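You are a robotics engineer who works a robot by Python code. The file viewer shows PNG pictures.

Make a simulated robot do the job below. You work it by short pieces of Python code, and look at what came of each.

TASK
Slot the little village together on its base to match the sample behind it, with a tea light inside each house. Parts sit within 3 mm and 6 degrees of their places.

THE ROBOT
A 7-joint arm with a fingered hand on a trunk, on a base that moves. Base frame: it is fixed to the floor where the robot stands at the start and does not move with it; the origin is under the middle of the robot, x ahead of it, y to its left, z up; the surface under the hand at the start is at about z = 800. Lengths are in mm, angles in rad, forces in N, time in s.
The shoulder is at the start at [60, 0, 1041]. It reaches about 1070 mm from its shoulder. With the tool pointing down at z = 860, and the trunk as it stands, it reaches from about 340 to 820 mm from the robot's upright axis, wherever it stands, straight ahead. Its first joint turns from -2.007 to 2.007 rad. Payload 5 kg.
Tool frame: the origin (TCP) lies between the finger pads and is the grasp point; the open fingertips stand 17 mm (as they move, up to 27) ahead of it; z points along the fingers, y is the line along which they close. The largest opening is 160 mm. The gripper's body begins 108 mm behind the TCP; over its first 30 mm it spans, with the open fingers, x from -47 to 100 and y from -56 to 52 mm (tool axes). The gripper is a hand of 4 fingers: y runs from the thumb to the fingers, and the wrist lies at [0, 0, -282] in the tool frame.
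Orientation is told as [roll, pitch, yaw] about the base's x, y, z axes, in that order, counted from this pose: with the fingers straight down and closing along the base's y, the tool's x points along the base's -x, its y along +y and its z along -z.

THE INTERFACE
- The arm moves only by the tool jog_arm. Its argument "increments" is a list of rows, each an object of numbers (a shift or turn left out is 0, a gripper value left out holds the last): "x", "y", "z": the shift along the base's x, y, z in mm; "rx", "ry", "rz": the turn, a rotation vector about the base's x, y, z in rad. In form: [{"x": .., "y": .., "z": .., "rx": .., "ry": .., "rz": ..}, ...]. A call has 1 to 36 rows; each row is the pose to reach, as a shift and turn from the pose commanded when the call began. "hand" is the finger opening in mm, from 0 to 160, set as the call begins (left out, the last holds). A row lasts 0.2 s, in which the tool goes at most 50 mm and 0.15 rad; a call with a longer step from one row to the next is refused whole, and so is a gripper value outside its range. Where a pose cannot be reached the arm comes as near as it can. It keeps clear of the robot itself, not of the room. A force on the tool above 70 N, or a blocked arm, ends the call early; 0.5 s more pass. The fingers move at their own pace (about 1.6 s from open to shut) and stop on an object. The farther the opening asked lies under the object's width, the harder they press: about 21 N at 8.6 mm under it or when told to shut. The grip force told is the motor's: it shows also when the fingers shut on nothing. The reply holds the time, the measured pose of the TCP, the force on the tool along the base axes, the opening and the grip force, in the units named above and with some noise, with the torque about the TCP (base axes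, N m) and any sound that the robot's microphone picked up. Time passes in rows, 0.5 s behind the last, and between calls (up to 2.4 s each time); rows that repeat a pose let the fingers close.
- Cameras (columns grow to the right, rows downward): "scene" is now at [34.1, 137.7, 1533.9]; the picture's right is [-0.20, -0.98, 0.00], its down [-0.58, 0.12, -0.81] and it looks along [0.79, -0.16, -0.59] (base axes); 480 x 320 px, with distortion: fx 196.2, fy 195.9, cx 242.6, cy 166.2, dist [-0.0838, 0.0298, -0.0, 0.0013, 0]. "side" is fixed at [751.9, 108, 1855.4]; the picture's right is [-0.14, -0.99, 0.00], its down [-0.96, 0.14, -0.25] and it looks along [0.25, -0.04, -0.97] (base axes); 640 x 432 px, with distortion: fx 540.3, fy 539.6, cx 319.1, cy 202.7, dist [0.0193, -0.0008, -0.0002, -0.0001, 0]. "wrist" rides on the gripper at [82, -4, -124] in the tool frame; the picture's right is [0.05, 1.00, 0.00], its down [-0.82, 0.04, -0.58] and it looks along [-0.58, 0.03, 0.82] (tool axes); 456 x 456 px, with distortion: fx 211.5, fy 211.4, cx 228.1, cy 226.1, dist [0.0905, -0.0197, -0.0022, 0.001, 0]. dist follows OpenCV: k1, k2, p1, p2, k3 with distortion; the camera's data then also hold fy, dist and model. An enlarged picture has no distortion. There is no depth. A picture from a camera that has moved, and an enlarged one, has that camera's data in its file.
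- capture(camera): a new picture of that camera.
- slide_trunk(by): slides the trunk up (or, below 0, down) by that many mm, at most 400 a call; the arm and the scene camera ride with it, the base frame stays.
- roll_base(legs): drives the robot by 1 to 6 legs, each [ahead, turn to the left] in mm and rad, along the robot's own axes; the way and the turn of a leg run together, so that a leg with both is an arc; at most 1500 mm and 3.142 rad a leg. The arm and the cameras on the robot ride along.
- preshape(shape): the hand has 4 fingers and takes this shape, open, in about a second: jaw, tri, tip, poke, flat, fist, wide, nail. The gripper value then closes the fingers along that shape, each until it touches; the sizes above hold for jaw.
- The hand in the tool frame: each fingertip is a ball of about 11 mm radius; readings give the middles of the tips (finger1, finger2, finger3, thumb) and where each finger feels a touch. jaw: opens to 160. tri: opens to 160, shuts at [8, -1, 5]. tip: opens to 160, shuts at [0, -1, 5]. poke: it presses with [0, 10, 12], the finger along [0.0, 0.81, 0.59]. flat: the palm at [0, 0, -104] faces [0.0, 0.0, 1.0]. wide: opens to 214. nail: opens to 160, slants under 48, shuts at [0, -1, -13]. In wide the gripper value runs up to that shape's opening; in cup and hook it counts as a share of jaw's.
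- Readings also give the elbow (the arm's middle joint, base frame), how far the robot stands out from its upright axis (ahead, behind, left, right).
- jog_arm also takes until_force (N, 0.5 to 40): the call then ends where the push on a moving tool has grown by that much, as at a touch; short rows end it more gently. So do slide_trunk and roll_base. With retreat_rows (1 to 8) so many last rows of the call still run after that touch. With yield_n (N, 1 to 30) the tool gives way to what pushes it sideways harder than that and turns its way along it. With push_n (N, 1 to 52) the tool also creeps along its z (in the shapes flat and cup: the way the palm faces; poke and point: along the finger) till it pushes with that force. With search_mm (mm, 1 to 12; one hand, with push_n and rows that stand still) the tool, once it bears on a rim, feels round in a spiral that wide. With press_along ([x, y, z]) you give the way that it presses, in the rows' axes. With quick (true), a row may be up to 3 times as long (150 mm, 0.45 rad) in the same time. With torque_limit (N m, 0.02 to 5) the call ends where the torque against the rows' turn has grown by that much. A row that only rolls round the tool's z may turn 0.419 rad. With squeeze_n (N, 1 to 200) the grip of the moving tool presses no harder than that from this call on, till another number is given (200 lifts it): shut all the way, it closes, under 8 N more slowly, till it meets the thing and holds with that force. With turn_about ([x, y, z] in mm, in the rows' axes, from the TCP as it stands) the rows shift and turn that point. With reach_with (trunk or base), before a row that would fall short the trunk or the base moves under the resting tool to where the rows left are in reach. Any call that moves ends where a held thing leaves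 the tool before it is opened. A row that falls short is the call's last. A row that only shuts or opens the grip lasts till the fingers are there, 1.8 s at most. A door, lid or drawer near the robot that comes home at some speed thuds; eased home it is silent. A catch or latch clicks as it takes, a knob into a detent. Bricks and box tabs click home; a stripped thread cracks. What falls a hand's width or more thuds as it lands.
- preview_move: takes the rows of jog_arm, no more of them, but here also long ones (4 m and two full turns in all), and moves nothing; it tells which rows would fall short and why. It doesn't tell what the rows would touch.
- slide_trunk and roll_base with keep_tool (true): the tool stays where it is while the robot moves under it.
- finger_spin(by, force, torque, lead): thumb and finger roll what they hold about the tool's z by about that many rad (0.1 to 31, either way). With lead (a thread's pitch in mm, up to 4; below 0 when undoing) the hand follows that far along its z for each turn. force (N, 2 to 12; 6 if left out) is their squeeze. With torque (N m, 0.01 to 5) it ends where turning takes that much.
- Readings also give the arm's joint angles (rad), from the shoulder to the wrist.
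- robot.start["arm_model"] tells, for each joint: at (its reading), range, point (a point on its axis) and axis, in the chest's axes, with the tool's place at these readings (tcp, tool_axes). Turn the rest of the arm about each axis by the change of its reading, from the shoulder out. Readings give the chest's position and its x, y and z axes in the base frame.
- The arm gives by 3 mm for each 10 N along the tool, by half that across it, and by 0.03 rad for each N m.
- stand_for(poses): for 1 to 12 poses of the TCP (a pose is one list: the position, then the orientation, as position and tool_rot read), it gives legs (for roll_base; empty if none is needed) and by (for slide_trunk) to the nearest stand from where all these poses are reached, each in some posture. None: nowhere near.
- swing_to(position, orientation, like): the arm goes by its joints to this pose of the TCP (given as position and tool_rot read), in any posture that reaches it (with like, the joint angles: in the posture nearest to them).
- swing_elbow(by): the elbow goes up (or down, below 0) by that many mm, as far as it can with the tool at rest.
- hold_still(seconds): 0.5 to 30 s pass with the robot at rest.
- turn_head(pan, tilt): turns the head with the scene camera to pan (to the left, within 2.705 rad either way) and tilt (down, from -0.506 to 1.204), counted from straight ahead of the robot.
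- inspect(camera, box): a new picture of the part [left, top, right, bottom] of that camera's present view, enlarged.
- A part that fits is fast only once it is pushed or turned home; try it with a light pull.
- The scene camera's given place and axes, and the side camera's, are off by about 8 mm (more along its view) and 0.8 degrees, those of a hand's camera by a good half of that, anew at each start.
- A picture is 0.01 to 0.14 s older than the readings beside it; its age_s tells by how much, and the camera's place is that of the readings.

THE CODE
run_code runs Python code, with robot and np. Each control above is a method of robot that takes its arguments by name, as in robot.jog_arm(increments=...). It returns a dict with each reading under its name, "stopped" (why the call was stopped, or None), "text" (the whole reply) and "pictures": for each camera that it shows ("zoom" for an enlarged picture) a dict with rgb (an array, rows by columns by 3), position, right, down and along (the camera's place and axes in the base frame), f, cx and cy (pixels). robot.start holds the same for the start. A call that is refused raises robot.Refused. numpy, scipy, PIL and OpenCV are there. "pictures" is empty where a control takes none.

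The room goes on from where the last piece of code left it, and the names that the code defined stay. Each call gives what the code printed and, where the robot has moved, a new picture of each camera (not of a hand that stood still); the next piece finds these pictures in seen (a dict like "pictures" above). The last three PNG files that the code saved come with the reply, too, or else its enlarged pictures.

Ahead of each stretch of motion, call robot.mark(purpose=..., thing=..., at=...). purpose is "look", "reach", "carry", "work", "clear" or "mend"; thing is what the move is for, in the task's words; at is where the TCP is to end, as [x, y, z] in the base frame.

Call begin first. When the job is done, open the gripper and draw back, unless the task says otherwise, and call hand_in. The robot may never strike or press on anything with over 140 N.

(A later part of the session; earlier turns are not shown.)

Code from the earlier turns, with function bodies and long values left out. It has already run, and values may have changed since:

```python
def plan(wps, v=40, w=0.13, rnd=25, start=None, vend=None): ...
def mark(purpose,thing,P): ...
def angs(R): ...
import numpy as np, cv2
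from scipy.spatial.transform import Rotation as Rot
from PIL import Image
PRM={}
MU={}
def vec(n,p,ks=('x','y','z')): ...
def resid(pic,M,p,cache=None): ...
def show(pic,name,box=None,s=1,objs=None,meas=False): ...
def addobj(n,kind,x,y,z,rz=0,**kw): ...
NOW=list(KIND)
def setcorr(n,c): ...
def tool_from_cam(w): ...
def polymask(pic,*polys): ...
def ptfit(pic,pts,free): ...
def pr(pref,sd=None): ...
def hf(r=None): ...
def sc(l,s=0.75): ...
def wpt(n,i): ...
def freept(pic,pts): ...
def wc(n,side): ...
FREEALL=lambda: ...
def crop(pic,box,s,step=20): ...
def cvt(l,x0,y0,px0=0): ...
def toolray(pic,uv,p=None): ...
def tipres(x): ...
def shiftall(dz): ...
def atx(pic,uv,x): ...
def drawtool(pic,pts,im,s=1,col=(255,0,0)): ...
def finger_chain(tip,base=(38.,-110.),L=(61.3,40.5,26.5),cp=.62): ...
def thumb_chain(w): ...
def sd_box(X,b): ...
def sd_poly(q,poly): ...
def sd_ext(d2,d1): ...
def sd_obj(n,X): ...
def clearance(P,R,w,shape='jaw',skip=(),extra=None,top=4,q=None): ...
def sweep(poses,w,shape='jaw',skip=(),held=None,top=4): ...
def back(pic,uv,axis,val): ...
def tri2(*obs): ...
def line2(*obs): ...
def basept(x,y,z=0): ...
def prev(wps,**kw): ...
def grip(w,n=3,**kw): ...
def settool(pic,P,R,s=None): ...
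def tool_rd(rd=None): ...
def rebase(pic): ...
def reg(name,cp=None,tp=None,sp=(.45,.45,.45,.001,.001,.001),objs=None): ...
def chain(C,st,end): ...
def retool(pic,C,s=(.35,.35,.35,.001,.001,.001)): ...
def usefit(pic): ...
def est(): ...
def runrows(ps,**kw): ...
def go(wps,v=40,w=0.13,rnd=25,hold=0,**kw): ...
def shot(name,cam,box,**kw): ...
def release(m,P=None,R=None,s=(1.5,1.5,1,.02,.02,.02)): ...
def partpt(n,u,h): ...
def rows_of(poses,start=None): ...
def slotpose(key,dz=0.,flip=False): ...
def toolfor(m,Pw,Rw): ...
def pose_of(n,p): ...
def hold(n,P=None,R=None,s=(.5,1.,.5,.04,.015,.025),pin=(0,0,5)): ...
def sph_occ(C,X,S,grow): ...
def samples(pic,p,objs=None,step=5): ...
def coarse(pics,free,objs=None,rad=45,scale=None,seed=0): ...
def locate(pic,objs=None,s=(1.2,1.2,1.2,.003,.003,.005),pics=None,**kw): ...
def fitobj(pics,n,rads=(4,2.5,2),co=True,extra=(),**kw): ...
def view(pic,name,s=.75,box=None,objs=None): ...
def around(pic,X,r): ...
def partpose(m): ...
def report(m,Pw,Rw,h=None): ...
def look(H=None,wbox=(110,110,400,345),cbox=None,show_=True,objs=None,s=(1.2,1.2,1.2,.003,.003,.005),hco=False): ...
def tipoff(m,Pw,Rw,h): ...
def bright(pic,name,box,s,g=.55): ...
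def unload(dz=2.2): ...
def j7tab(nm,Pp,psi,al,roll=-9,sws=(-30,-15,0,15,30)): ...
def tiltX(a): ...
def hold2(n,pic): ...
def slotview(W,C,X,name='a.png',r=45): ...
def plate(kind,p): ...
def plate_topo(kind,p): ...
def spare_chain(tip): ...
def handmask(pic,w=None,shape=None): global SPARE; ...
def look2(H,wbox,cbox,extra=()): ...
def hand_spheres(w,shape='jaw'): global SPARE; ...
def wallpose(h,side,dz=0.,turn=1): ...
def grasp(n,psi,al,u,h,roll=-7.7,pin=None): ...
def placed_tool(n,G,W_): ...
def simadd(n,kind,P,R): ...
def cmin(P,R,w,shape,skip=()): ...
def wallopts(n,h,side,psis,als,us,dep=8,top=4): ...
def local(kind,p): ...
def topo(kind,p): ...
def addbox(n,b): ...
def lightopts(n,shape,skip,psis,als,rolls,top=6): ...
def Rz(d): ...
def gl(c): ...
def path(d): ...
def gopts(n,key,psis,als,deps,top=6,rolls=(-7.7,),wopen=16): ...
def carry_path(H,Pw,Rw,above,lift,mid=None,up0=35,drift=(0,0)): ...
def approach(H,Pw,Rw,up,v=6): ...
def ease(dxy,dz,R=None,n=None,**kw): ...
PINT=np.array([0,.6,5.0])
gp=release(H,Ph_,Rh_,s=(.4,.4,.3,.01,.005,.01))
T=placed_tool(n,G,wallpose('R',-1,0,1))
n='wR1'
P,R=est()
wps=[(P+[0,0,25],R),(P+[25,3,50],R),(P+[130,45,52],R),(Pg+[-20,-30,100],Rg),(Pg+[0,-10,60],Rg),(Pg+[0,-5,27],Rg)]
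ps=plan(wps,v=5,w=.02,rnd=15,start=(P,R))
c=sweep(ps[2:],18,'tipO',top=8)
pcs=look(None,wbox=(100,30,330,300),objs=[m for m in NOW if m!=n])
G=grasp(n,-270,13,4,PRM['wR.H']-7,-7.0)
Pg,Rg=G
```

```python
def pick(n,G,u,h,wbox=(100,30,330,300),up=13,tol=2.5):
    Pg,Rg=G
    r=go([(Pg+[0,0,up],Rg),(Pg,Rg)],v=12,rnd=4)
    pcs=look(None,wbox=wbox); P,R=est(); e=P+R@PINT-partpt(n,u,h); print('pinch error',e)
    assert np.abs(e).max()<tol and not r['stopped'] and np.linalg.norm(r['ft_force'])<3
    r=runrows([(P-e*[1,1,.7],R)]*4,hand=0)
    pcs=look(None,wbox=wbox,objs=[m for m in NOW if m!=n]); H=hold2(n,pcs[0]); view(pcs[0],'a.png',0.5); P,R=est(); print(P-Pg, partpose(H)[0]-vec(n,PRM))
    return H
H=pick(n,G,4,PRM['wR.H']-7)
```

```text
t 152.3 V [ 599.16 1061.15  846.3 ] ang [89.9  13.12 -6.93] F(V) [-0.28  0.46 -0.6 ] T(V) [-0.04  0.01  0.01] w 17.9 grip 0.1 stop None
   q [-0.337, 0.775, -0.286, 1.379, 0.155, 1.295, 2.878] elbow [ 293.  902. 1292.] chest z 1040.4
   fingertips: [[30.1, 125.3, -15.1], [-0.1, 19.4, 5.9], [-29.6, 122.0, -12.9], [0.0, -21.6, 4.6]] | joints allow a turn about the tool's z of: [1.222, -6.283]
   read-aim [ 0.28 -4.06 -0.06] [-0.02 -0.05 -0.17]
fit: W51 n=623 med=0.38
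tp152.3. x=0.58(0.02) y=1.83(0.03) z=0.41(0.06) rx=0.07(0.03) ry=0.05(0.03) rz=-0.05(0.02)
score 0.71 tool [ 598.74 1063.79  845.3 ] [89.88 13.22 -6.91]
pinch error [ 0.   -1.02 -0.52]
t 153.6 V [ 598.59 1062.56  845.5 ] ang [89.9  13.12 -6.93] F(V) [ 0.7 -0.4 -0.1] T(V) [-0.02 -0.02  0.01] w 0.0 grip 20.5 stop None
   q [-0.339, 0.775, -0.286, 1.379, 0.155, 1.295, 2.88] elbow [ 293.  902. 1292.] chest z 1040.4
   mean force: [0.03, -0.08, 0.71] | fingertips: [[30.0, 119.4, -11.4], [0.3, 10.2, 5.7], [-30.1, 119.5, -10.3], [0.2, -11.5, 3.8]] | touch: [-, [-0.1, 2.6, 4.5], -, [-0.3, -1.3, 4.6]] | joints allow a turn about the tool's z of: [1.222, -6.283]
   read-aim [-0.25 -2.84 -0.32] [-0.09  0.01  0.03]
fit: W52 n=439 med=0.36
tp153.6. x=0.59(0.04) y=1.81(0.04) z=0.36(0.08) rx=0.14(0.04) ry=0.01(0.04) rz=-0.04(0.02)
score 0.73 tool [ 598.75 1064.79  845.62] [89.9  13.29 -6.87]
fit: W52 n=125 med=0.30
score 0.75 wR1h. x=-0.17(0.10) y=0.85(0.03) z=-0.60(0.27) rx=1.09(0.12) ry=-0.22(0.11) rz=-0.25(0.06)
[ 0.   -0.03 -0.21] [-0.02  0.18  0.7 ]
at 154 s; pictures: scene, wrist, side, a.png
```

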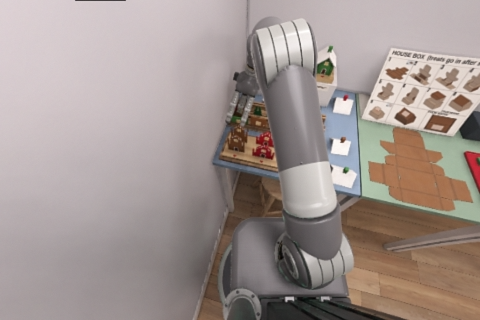

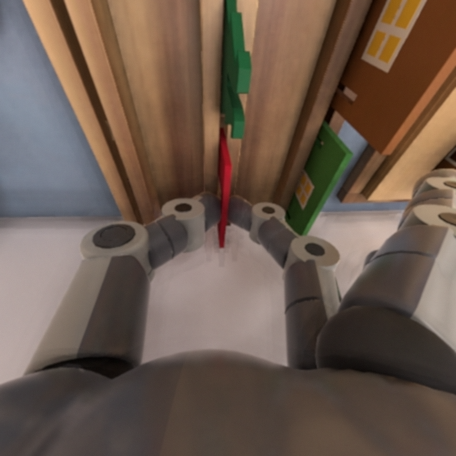

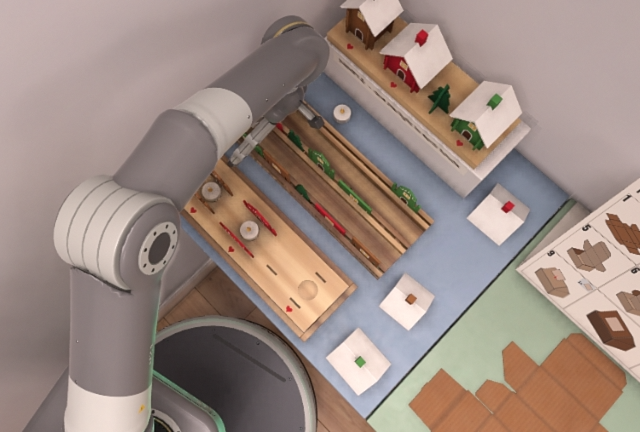

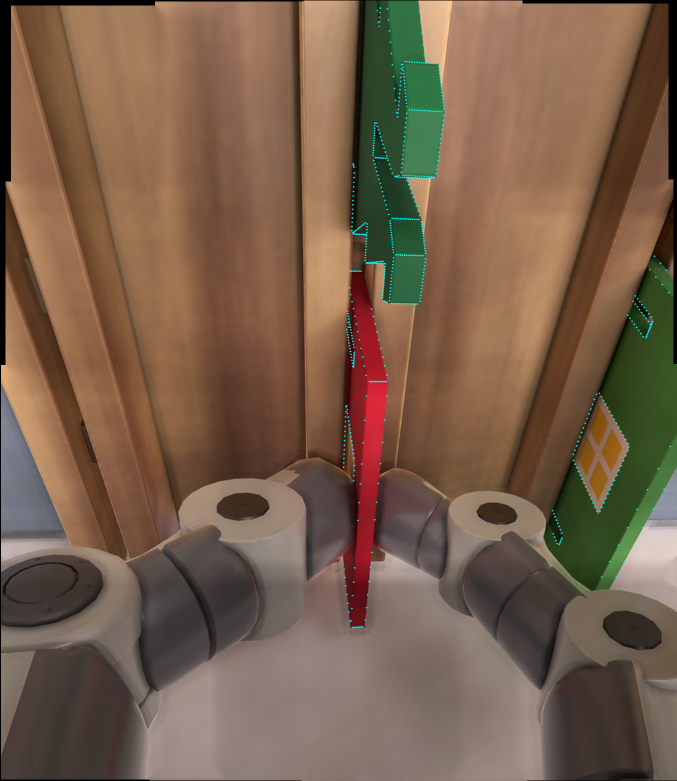

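```python
Pw,Rw=wallpose('R',-1,0,1); Pt,Rt=toolfor(H,Pw,Rw); P,R=est(); print(Pt,angs(Rt))
def slerp(Ra_,Rb_,t): return Rot.from_rotvec(Rot.from_matrix(Rb_@Ra_.T).as_rotvec()*t).as_matrix()@Ra_
wps=[(P+[0,0,30],R),(P+[-2,-8,80],R),(P+[-20,-60,115],R),(np.r_[505,915,965],slerp(R,Rt,.55)),(Pt+[15,-18,105],Rt),(Pt+[0,-4,85],Rt),(Pt+[0,-1,64],Rt)]
ps=plan(wps,v=5,w=.02,rnd=15,start=est()); c=sweep(ps[6:],1,'tipU',held=H,top=10); print(c)
prev(wps,rnd=15)
```

```text
[404.11 884.75 863.2 ] [179.78  12.88  -8.06]
[(5.4, 'gR1p', 'extra', 114), (5.5, 'gR2p', 'extra', 114), (12.5, 'wall', 'f-30.2', 0), (13.6, 'rail2', 'extra', 0), (17.9, 'tA', 'extra', 2), (24.5, 'wB1', 'f+30.j2', 0), (25.1, 'wG1', 'f+30.2', 0), (29.8, 'rackfloor', 'extra', 0), (33.6, 'gB2p', 'f+30.2', 6), (33.9, 'table', 'extra', 0)]
every row is in reach
at 154 s; pictures: scene, wrist, side
```

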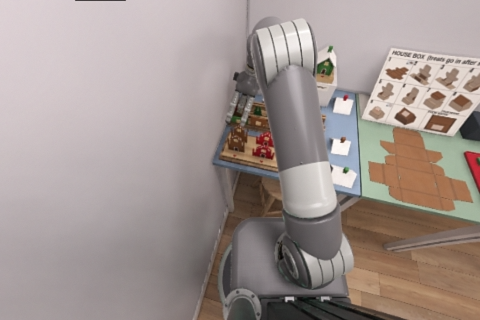

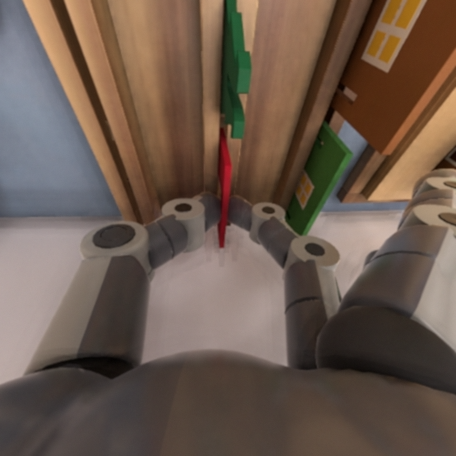

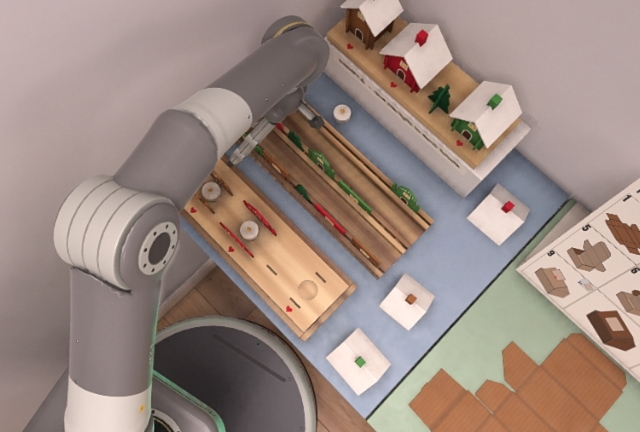

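```python
wps[-1]=(Pt+[0,-2,66],Rt)
mark('carry','red wall',Pt)
ps=[(P+[0,0,6],R)]+plan(wps,v=40,w=.13,rnd=15,start=(P+[0,0,6],R))
r=runrows(ps)
CB=(235,115,315,174)
W,C=look2(H,(90,60,370,345),CB); report(H,Pw,Rw,0)
a=view(W,None,.55); b=view(C,None,1.9); Image.fromarray(np.hstack([cv2.copyMakeBorder(x,0,max(0,900-x.shape[0]),0,6,0)[:900] for x in (a,b)])).save('a.png')
```

```text
t 158.0 V [403.77 881.46 928.7 ] ang [179.85  13.01  -7.96] F(V) [-1.28 -0.55  0.2 ] T(V) [ 0.01 -0.03  0.01] w 0.0 grip 20.6 stop None
   q [-0.248, 0.234, -0.119, 1.99, -0.419, 1.396, 1.543] elbow [ 149.  803. 1408.] chest z 1040.4
   fingertips: [[29.8, 94.5, 5.3], [0.3, 10.2, 5.7], [-30.3, 95.9, 4.5], [0.0, -10.4, 3.6]] | touch: [-, [-0.3, 3.4, 4.3], -, [0.2, -0.5, 5.2]] | joints allow a turn about the tool's z of: [1.571, -4.712]
   read-aim [-0.76 -1.29 -0.42] [0.08 0.12 0.06]
fit: W53 n=815 med=0.27
tp158.0. x=-1.87(0.05) y=2.19(0.04) z=0.30(0.06) rx=0.07(0.02) ry=0.21(0.03) rz=0.15(0.01)
score 0.73 tool [401.65 883.13 929.14] [180.    12.96  -7.98]
fit: C53 n=525 med=0.25
fit: W53 n=154 med=0.21 C53 n=79 med=0.16
score 0.00 wR1h. x=-0.18(0.12) y=1.10(0.03) z=-1.32(0.24) rx=0.57(0.08) ry=-0.11(0.34) rz=-0.14(0.05)
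fit: W53 n=920 med=0.23 C53 n=591 med=0.21
wR1h. x=-0.18(0.12) y=1.10(0.03) z=-1.31(0.24) rx=0.57(0.08) ry=-0.12(0.34) rz=-0.14(0.05)
offset at h=0.0 (part axes: across, along, up) [-2.03  2.29 66.66] angles (in-plane, tilt, yaw) [-0.04  0.45  0.23]
at 158 s; pictures: scene, wrist, side, a.png
```

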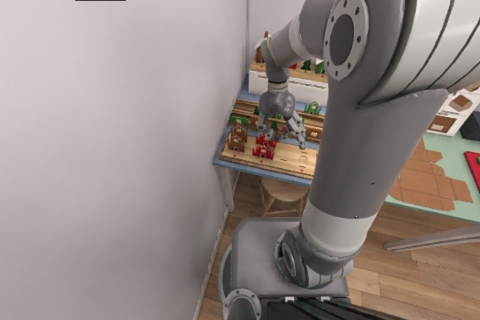

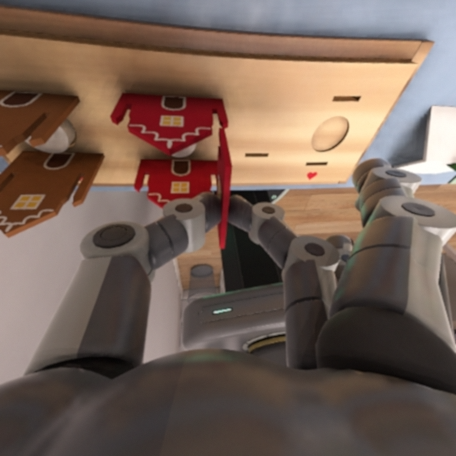

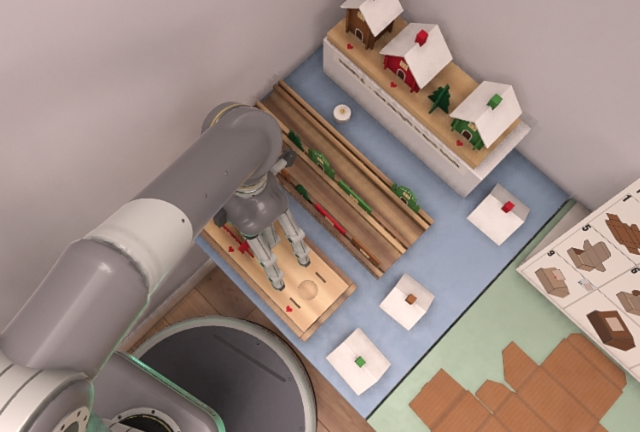

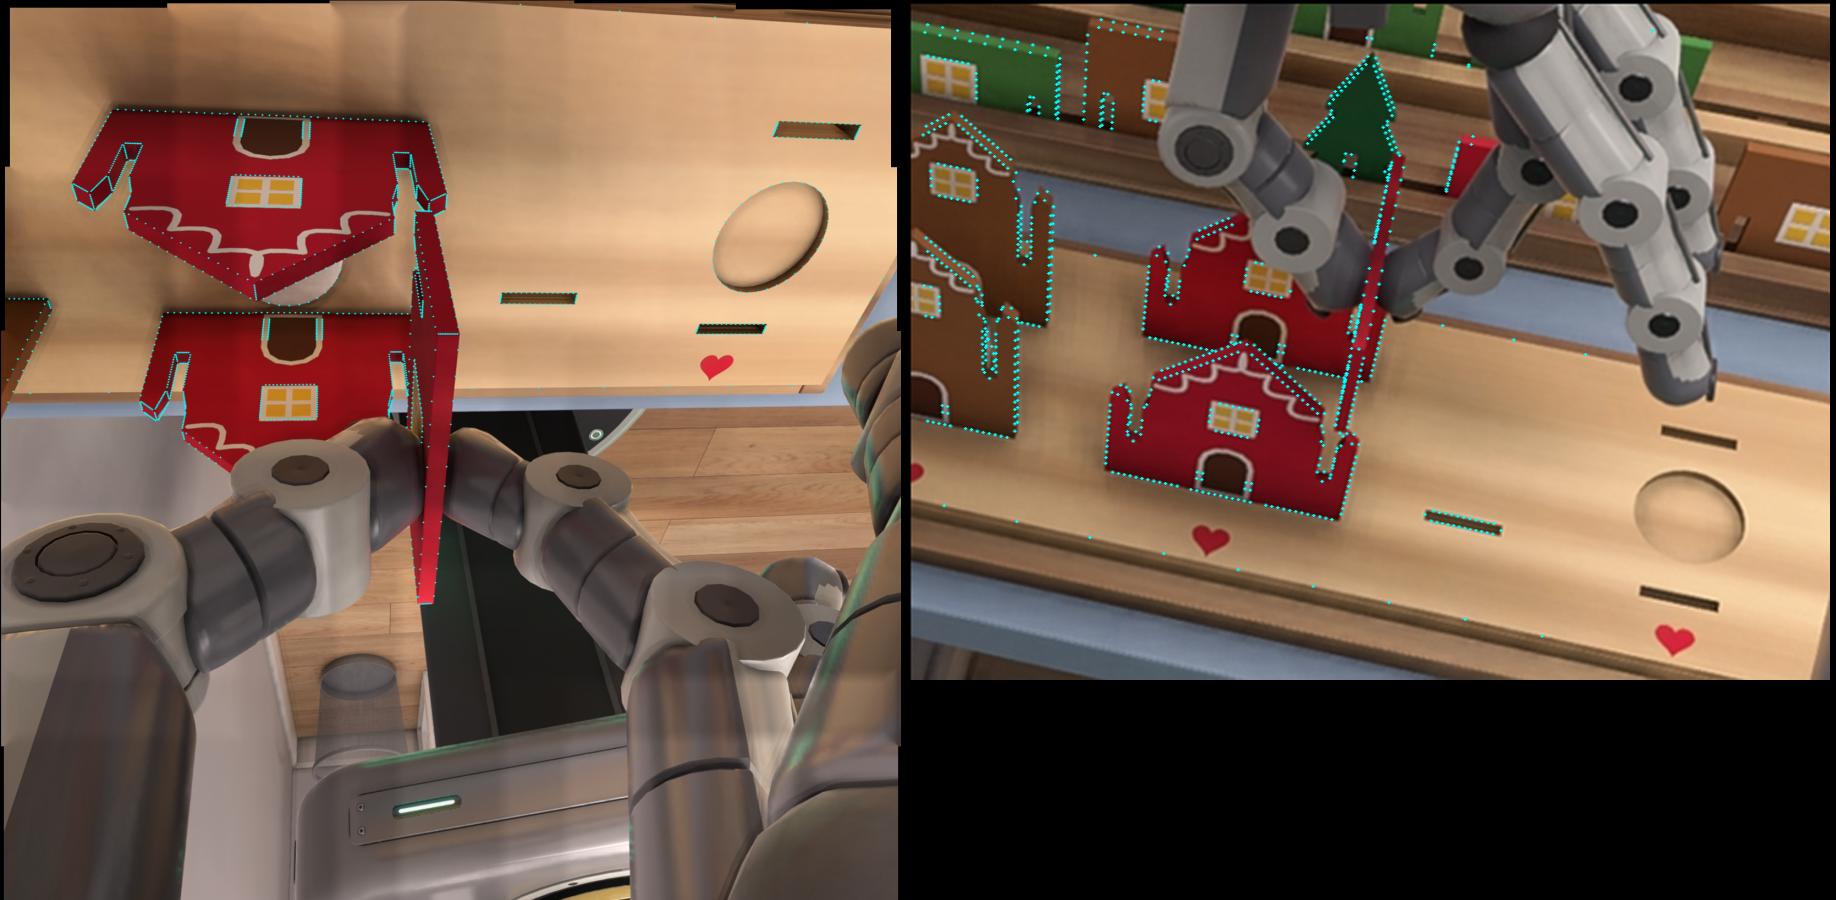

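```python
Ph_,Rh_=partpose(H)
b=around(W,Ph_+Rh_@np.array([0,-32,12]),130)
q=dict(W); q['rgb']=(255*(W['rgb']/255.)**.5).astype(np.uint8)
a=view(q,None,3.4,b); x0,y0,x1,y1=[int(v) for v in b]; raw=cv2.resize(q['rgb'][y0:y1,x0:x1],None,fx=3.4,fy=3.4,interpolation=cv2.INTER_CUBIC)
h_=min(a.shape[0],raw.shape[0]); Image.fromarray(np.hstack([a[:h_],raw[:h_]])).save('a.png')
```

```text
at 158 s; pictures: a.png
```

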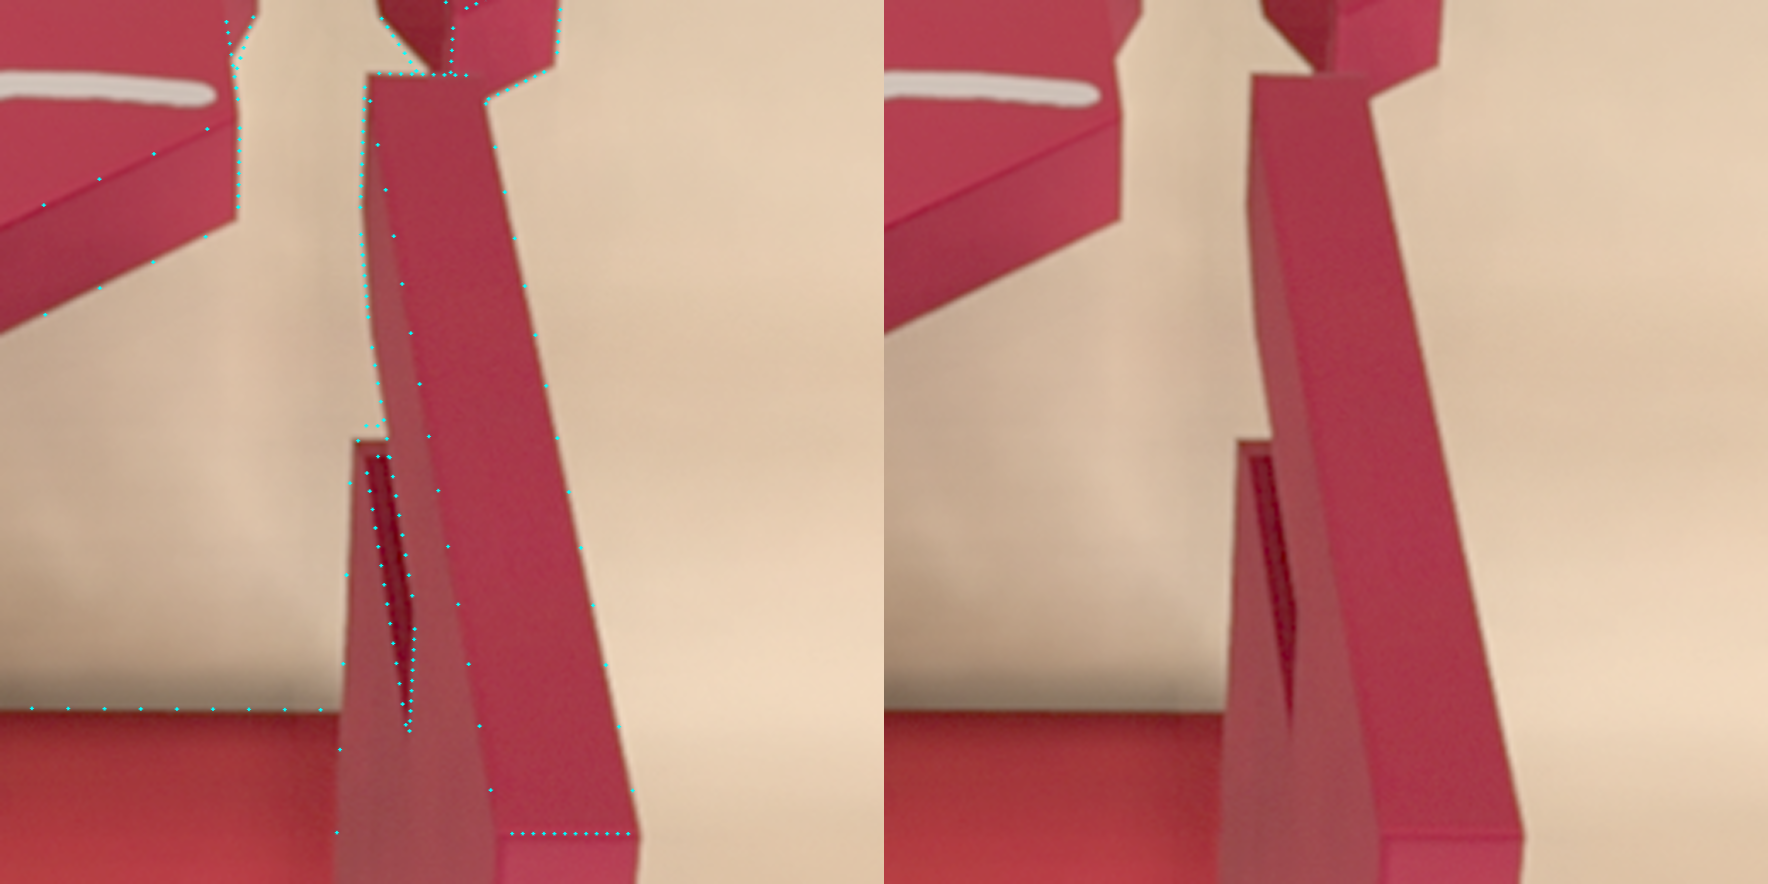

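```python
PRM['wcw']=MU['wcw']=2.0
def wallseat(h,side,turn,gs):
    Pw,Rw=wallpose(h,side,0,turn)
    a,b=[partpt(g,0,0)+np.array([0,side*PRM['g'+h+'.sc'],0])@pose_of('base',PRM)[1].T for g in gs]
    print('from gables',(a+b)/2-Pw); return np.r_[((a+b)/2)[:2]*.5+Pw[:2]*.5,Pw[2]],Rw
Pw,Rw=wallseat('R',-1,1,('gR1p','gR2p'))
P,R=est(); Pt,Rt=toolfor(H,Pw,Rw)
r=runrows([(P+(Pt-P)*[.5,.5,0]+[0,0,-2],slerp(R,Rt,.5)),(Pt+[0,0,58],Rt),(Pt+[0,0,48],Rt),(Pt+[0,0,40],Rt),(Pt+[0,0,37],Rt)])
def both(W,C,sw=.55,sc_=1.9):
    a=view(W,None,sw); b=view(C,None,sc_) if C is not None else np.zeros((10,10,3),np.uint8); Image.fromarray(np.hstack([cv2.copyMakeBorder(x,0,max(0,900-x.shape[0]),0,6,0)[:900] for x in (a,b)])).save('a.png')
W,C=look2(H,(110,70,330,270),CB); report(H,Pw,Rw,0); report(H,Pw,Rw,23); both(W,C,.7)
```

```text
from gables [ 0.04 -0.39  0.04]
t 159.3 V [405.3  883.19 901.4 ] ang [-179.92   12.72   -7.39] F(V) [0.62 0.16 0.1 ] T(V) [-0.    0.01 -0.01] w 0.0 grip 21.1 stop None
   q [-0.241, 0.278, -0.119, 2.014, -0.374, 1.3, 1.566] elbow [ 164.  809. 1402.] chest z 1040.4
   fingertips: [[29.8, 94.5, 5.3], [0.3, 10.2, 5.7], [-30.3, 95.9, 4.5], [0.0, -10.4, 3.6]] | touch: [-, [0.6, 2.9, 5.2], -, [-0.1, -0.8, 4.8]] | joints allow a turn about the tool's z of: [1.571, -5.061]
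   read-aim [ 1.89 -2.04  1.22] [ 0.13 -0.31  0.12]
fit: W54 n=561 med=0.22
tp159.3. x=-1.31(0.05) y=1.80(0.03) z=0.90(0.06) rx=0.17(0.03) ry=-0.12(0.03) rz=0.45(0.02)
score 0.79 tool [404.55 884.27 900.1 ] [-179.81   12.67   -7.41]
fit: C54 n=484 med=0.26
fit: W54 n=168 med=0.22 C54 n=77 med=0.24
score 0.00 wR1h. x=-0.21(0.11) y=1.10(0.03) z=-1.31(0.26) rx=0.58(0.07) ry=0.17(0.19) rz=-0.11(0.05)
fit: W54 n=714 med=0.21 C54 n=554 med=0.25
wR1h. x=-0.21(0.11) y=1.11(0.03) z=-1.32(0.27) rx=0.58(0.07) ry=0.17(0.19) rz=-0.11(0.05)
offset at h=0.0 (part axes: across, along, up) [-0.3  -0.98 37.66] angles (in-plane, tilt, yaw) [-0.62 -0.11  0.3 ]
offset at h=23.0 (part axes: across, along, up) [-0.34 -0.73 37.65] angles (in-plane, tilt, yaw) [-0.62 -0.11  0.3 ]
at 159 s; pictures: scene, wrist, side, a.png
```

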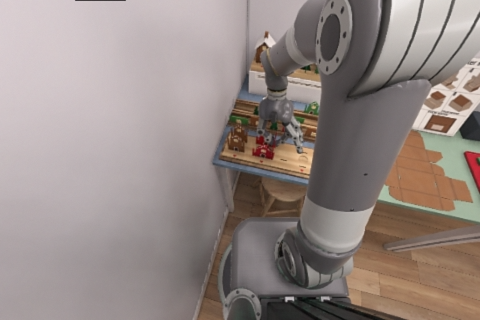

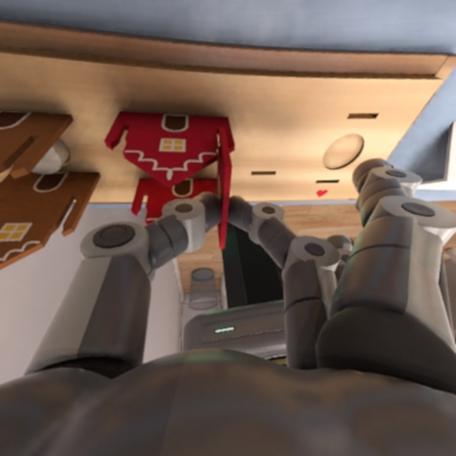

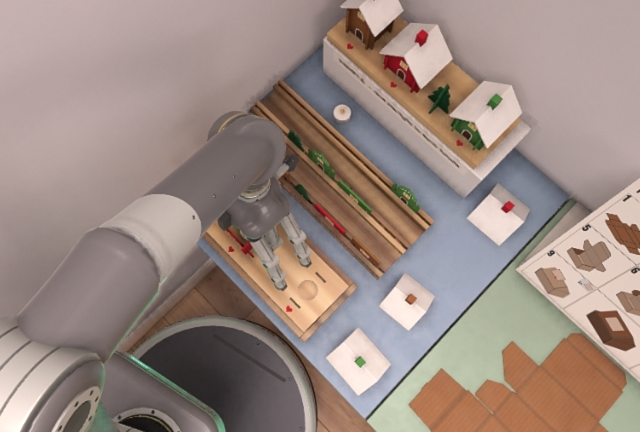

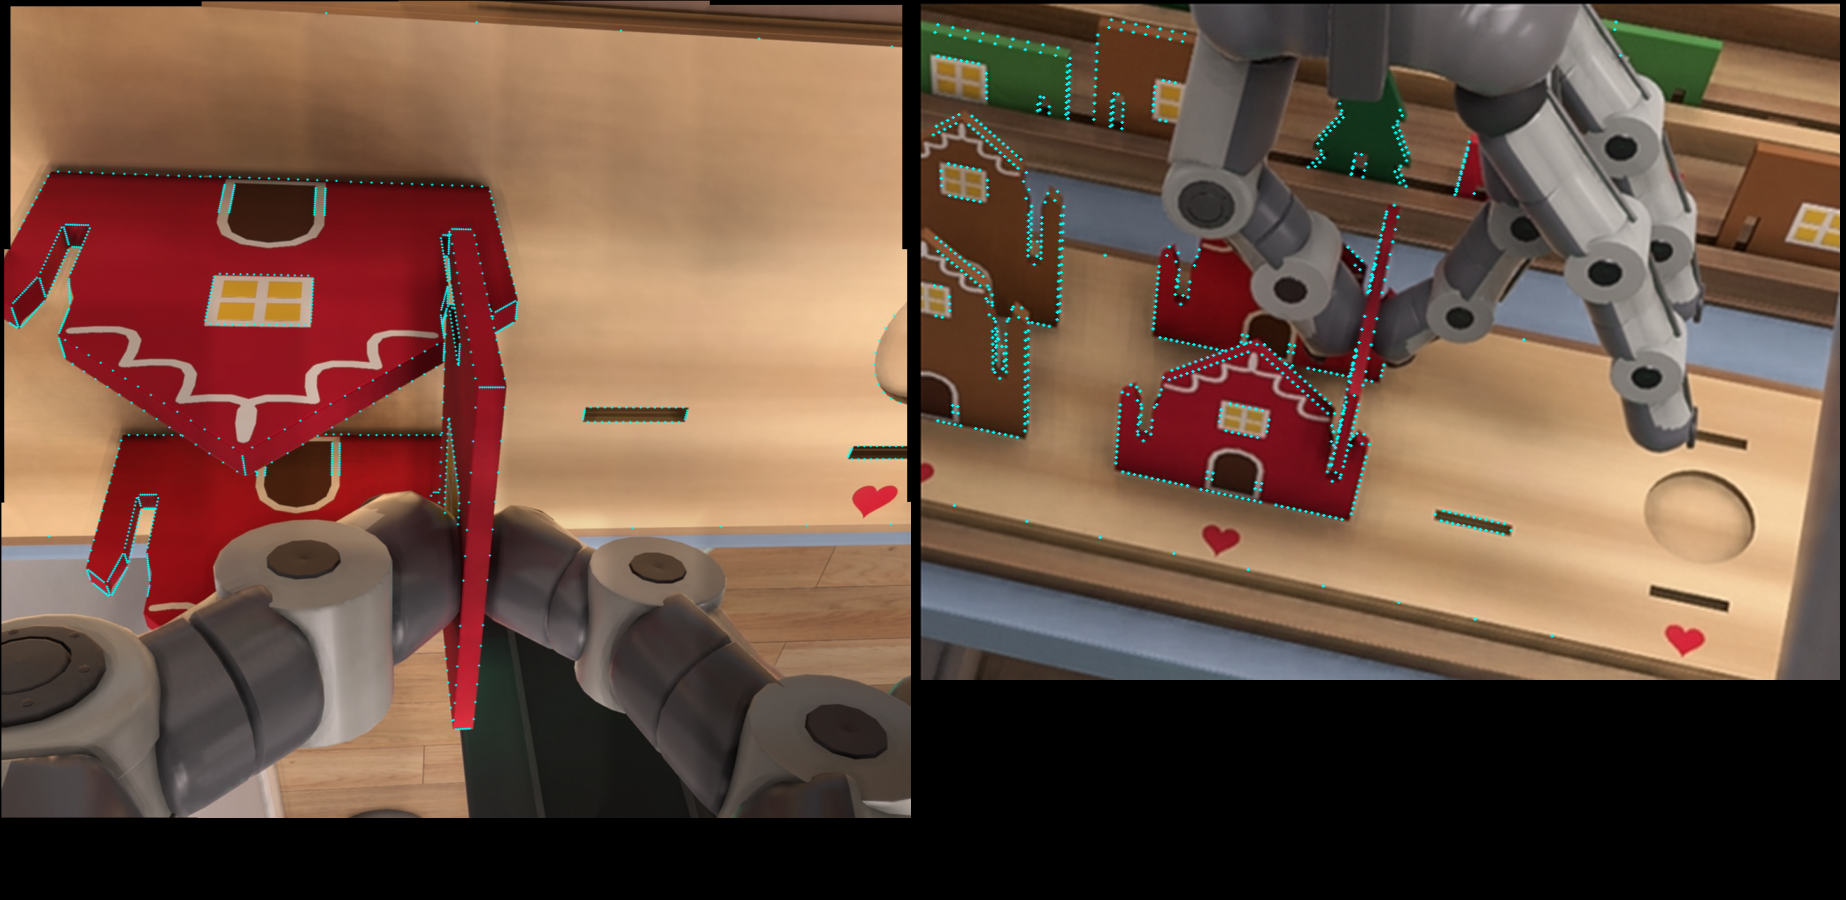

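```python
P,R=est(); Pt,Rt=toolfor(H,Pw,Rw)
r=runrows([(Pt+[0,0,35],slerp(R,Rt,.6)),(Pt+[0,0,30],Rt),(Pt+[0,0,25],Rt),(Pt+[0,0,22],Rt)],until_force=5)
W,C=look2(H,(110,70,330,270),CB); report(H,Pw,Rw,0); report(H,Pw,Rw,23); both(W,C,.7)
```

```text
t 160.5 V [406.14 882.81 883.2 ] ang [179.4   13.12  -7.51] F(V) [ 0.42  0.06 -0.3 ] T(V) [ 0.02 -0.01  0.  ] w 0.0 grip 20.4 stop None
   q [-0.239, 0.311, -0.119, 2.019, -0.354, 1.264, 1.581] elbow [ 177.  816. 1395.] chest z 1040.4
   fingertips: [[29.8, 94.5, 5.3], [0.3, 10.2, 5.7], [-30.3, 95.9, 4.5], [0.0, -10.4, 3.6]] | touch: [-, [-0.9, 3.3, 5.5], -, [-0.6, -0.8, 4.8]] | joints allow a turn about the tool's z of: [3.491, -5.061]
   read-aim [ 2.49 -1.95 -1.06] [ 0.03 -0.16 -0.46]
fit: W55 n=481 med=0.27
tp160.5. x=-0.56(0.05) y=1.91(0.03) z=-0.04(0.06) rx=0.11(0.04) ry=-0.21(0.04) rz=0.28(0.03)
score 0.74 tool [404.79 884.77 883.54] [179.68  13.2   -7.58]
fit: C55 n=472 med=0.28
fit: W55 n=142 med=0.16 C55 n=75 med=0.20
score 0.00 wR1h. x=-0.21(0.10) y=1.11(0.03) z=-1.28(0.24) rx=0.60(0.08) ry=0.21(0.18) rz=-0.08(0.05)
fit: W55 n=612 med=0.22 C55 n=543 med=0.26
wR1h. x=-0.21(0.10) y=1.11(0.03) z=-1.28(0.24) rx=0.60(0.08) ry=0.21(0.18) rz=-0.08(0.05)
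offset at h=0.0 (part axes: across, along, up) [ 0.05 -0.83 21.03] angles (in-plane, tilt, yaw) [-0.14  0.04 -0.2 ]
offset at h=23.0 (part axes: across, along, up) [ 0.07 -0.78 21.03] angles (in-plane, tilt, yaw) [-0.14  0.04 -0.2 ]
at 161 s; pictures: scene, wrist, side, a.png
```

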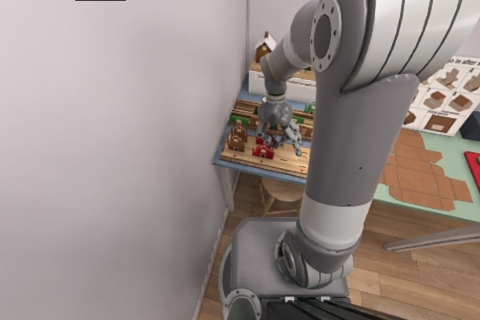

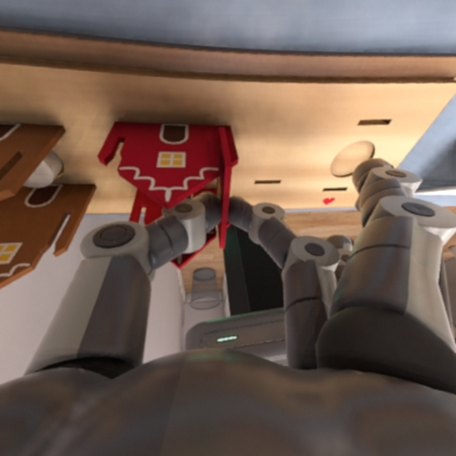

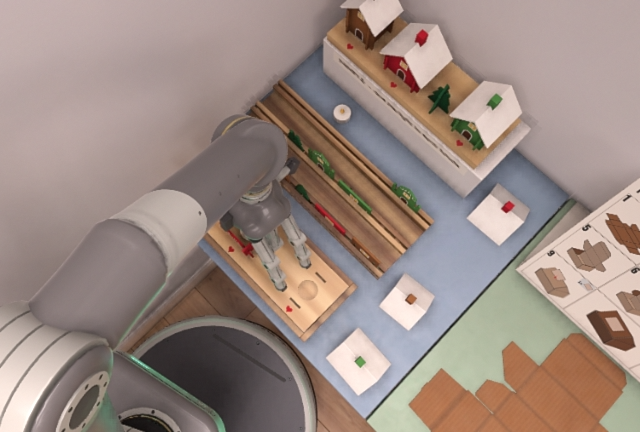

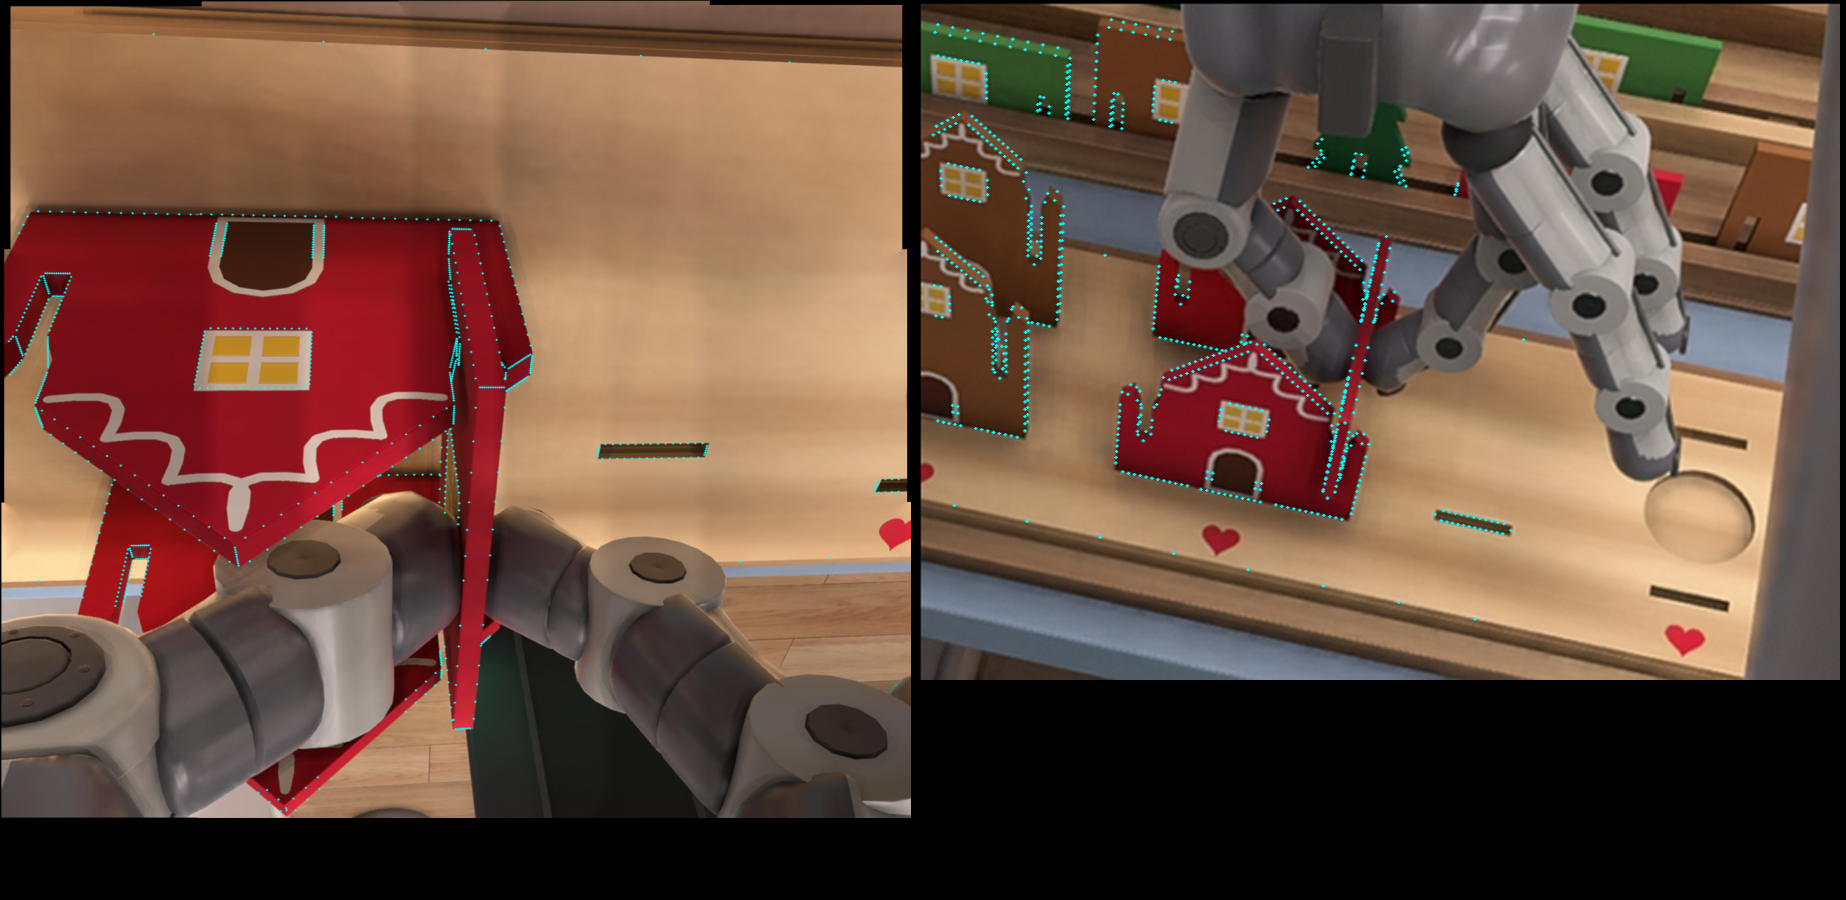

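```python
P,R=est(); Pt,Rt=toolfor(H,Pw,Rw)
mark('work','red wall',Pt)
r=runrows([(Pt+[0,0,z],R) for z in (20,17,13,9,5,2,0,-1.0)],until_force=6)
W,C=look2(H,(110,70,330,270),CB); report(H,Pw,Rw,0); report(H,Pw,Rw,23); both(W,C,.7)
```

```text
t 162.5 V [406.13 882.45 862.5 ] ang [179.4   13.01  -7.51] F(V) [-0.52 -0.36  0.1 ] T(V) [-0.02  0.01  0.  ] w 0.0 grip 21.1 stop None
   q [-0.239, 0.344, -0.119, 2.037, -0.33, 1.201, 1.6] elbow [ 187.  819. 1391.] chest z 1040.4
   fingertips: [[29.8, 94.5, 5.3], [0.3, 10.2, 5.7], [-30.3, 95.9, 4.5], [0.0, -10.4, 3.6]] | touch: [-, [-0.8, 2.6, 4.8], -, [0.1, -0.7, 5.4]] | joints allow a turn about the tool's z of: [3.491, -5.061]
   read-aim [ 2.05 -2.38  1.14] [ 0.06 -0.16 -0.25]
fit: W56 n=413 med=0.29
tp162.5. x=-0.57(0.04) y=1.70(0.02) z=0.84(0.05) rx=0.15(0.03) ry=-0.35(0.03) rz=0.15(0.03)
score 0.77 tool [404.04 884.46 862.39] [179.56  13.06  -7.55]
fit: C56 n=440 med=0.22
fit: W56 n=101 med=0.16 C56 n=66 med=0.22
score 0.00 wR1h. x=-0.20(0.09) y=1.12(0.04) z=-1.15(0.23) rx=0.61(0.10) ry=-0.05(0.13) rz=-0.11(0.06)
fit: W56 n=499 med=0.25 C56 n=504 med=0.22
wR1h. x=-0.20(0.09) y=1.12(0.04) z=-1.15(0.23) rx=0.61(0.10) ry=-0.05(0.13) rz=-0.11(0.06)
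offset at h=0.0 (part axes: across, along, up) [-0.25  0.01 -0.24] angles (in-plane, tilt, yaw) [-0.01 -0.01 -0.34]
offset at h=23.0 (part axes: across, along, up) [-0.25  0.01 -0.24] angles (in-plane, tilt, yaw) [-0.01 -0.01 -0.34]
at 163 s; pictures: scene, wrist, side, a.png
```

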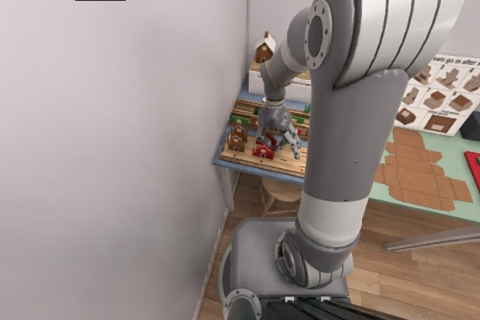

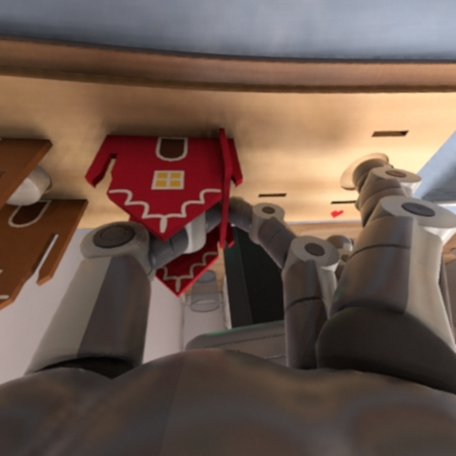

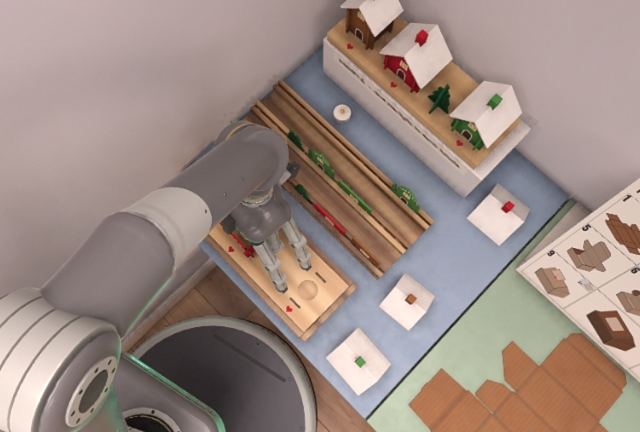

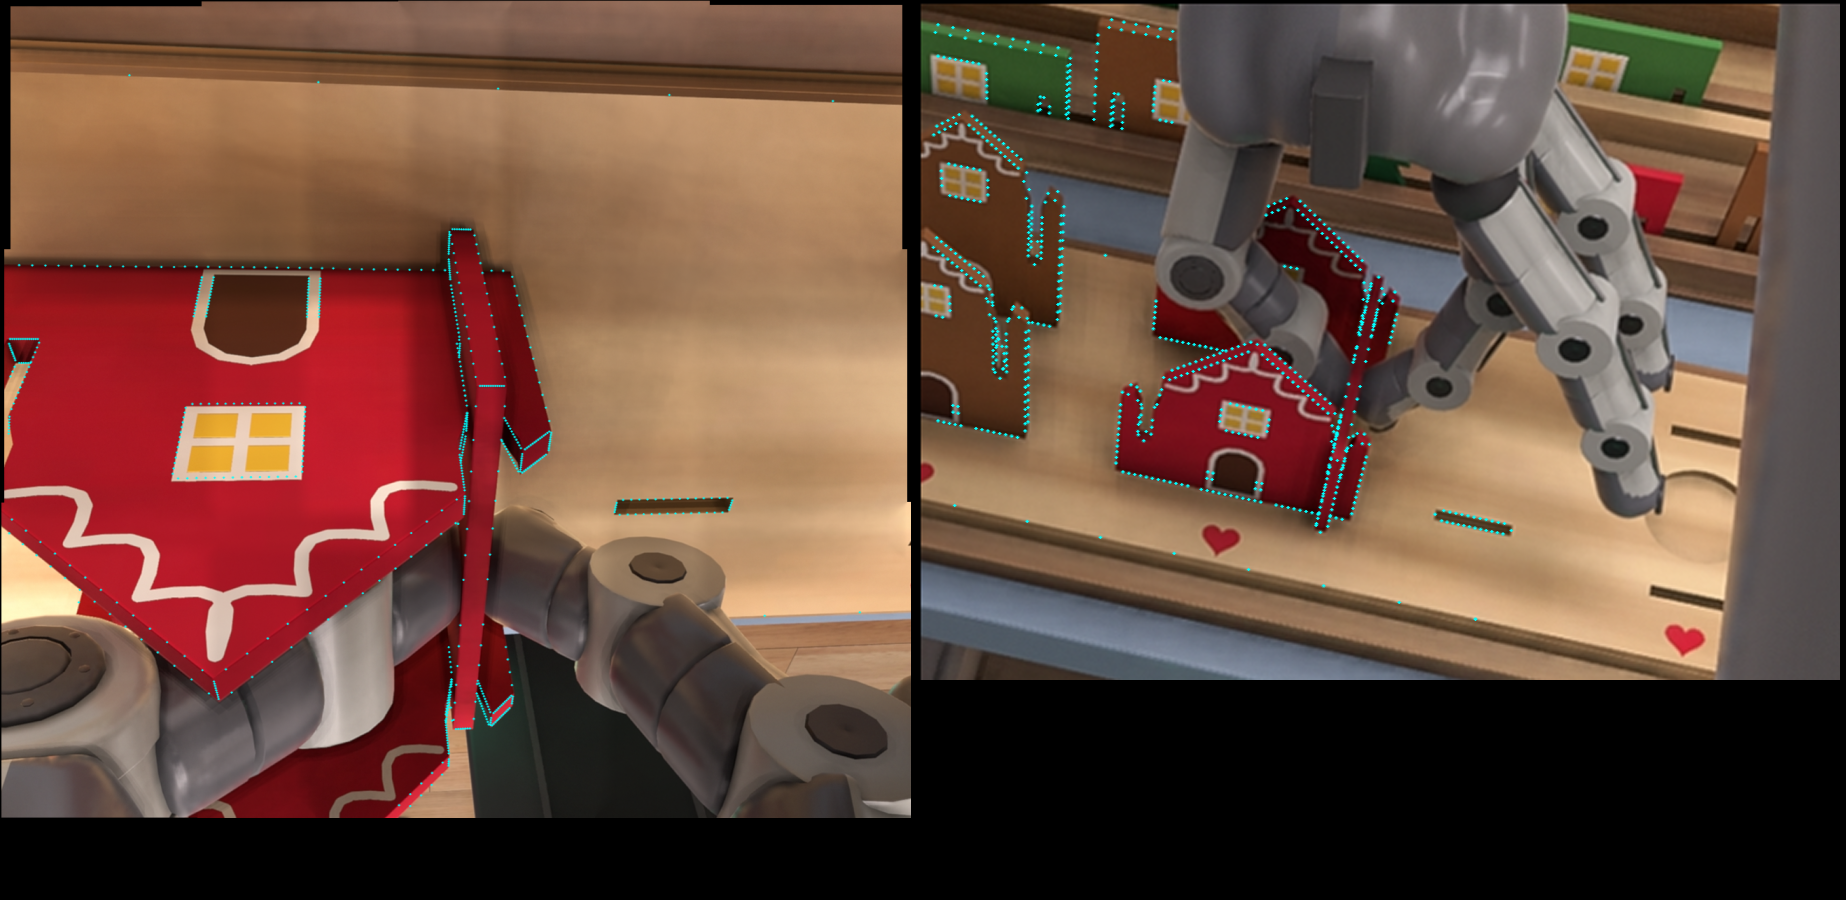

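```python
wp=release(H,Pw,Rw,s=(.4,.4,.4,.005,.01,.005)); 
n='wR2'; hR=PRM['wR.H']-7
for psi,al in ((-270,0),(-270,2),(-90,0),(-90,2)):
    G=grasp(n,psi,al,0,hR,-7.5); print(psi,al,clearance(*G,18,'tipO',skip=(n,),top=3),clearance(*G,1,'tipU',skip=(n,),top=3))
G=grasp(n,-270,1,0,hR,-7.5); Pg,Rg=G
T=placed_tool(n,G,wallpose('R',1,0,1)); print(angs(T[1]),clearance(*T,1,'tipU',skip=(n,),top=6)); print(clearance(*T,10,'tipO',skip=(n,),top=6))
P,R=est()
wps=[(P+[0,0,30],R),(P+[0,-12,75],R),(P+[50,-50,95],slerp(R,Rg,.5)),(Pg+[-10,0,85],Rg),(Pg+[0,0,55],Rg),(Pg+[0,0,27],Rg)]
ps=plan(wps,v=5,w=.02,rnd=15,start=(P,R)); print(sweep(ps[1:],10,'tipO',top=8))
prev(wps+[(Pg,Rg)],rnd=15)
```

```text
-270 0 [(11.1, 'rail1', 'th.2'), (12.0, 'wG2', 'th.1'), (16.1, 'gR1p', 'f-30.2')] [(11.0, 'rail1', 'th.2'), (11.7, 'gR1p', 'f-30.2'), (15.6, 'wG2', 'th.1')]
-270 2 [(11.1, 'rail1', 'th.2'), (12.0, 'wG2', 'th.1'), (17.5, 'gR1p', 'f-30.2')] [(11.0, 'rail1', 'th.2'), (12.2, 'gR1p', 'f-30.2'), (15.6, 'wG2', 'th.1')]
-90 0 [(6.3, 'gG2', 'f-30.2'), (11.0, 'rail1', 'th.2'), (19.2, 'wG2', 'f+0.j2')] [(6.3, 'gG2', 'f-30.2'), (10.9, 'rail1', 'th.2'), (13.0, 'wG2', 'f+30.2')]
-90 2 [(7.5, 'gG2', 'f-30.2'), (11.0, 'rail1', 'th.2'), (19.0, 'wG2', 'f+0.j2')] [(7.5, 'gG2', 'f-30.2'), (10.9, 'rail1', 'th.2'), (12.5, 'wG2', 'f+30.2')]
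[-179.83    1.     -7.5 ] [(7.2, 'gR1p', 'f+30.2'), (7.8, 'gB2p', 'th.j1'), (7.9, 'gR2p', 'f-30.2'), (9.0, 'l2p', 'f+0.2'), (9.5, 'gB1p', 'th.j1'), (13.7, 'wR1p', 'f+30.2')]
[(5.9, 'l2p', 'f+0.2'), (7.7, 'gB2p', 'th.j1'), (9.3, 'gB1p', 'th.j2'), (15.1, 'gR1p', 'f+0.j2'), (16.0, 'gR2p', 'f+0.j2'), (24.8, 'wR1p', 'f+0.j2')]
[(1.7, 'wR1p', 'f+0.2', 0), (5.5, 'l2p', 'th.2', 0), (10.2, 'gR1p', 'th.1', 0), (11.2, 'gR2p', 'th.2', 0), (11.2, 'wR2', 'th.2', 107), (30.4, 'base', 'th.2', 0), (33.8, 'wG2', 'th.2', 107), (36.8, 'gB2p', 'th.j1', 0)]
every row is in reach
at 163 s; pictures: scene, wrist, side
```

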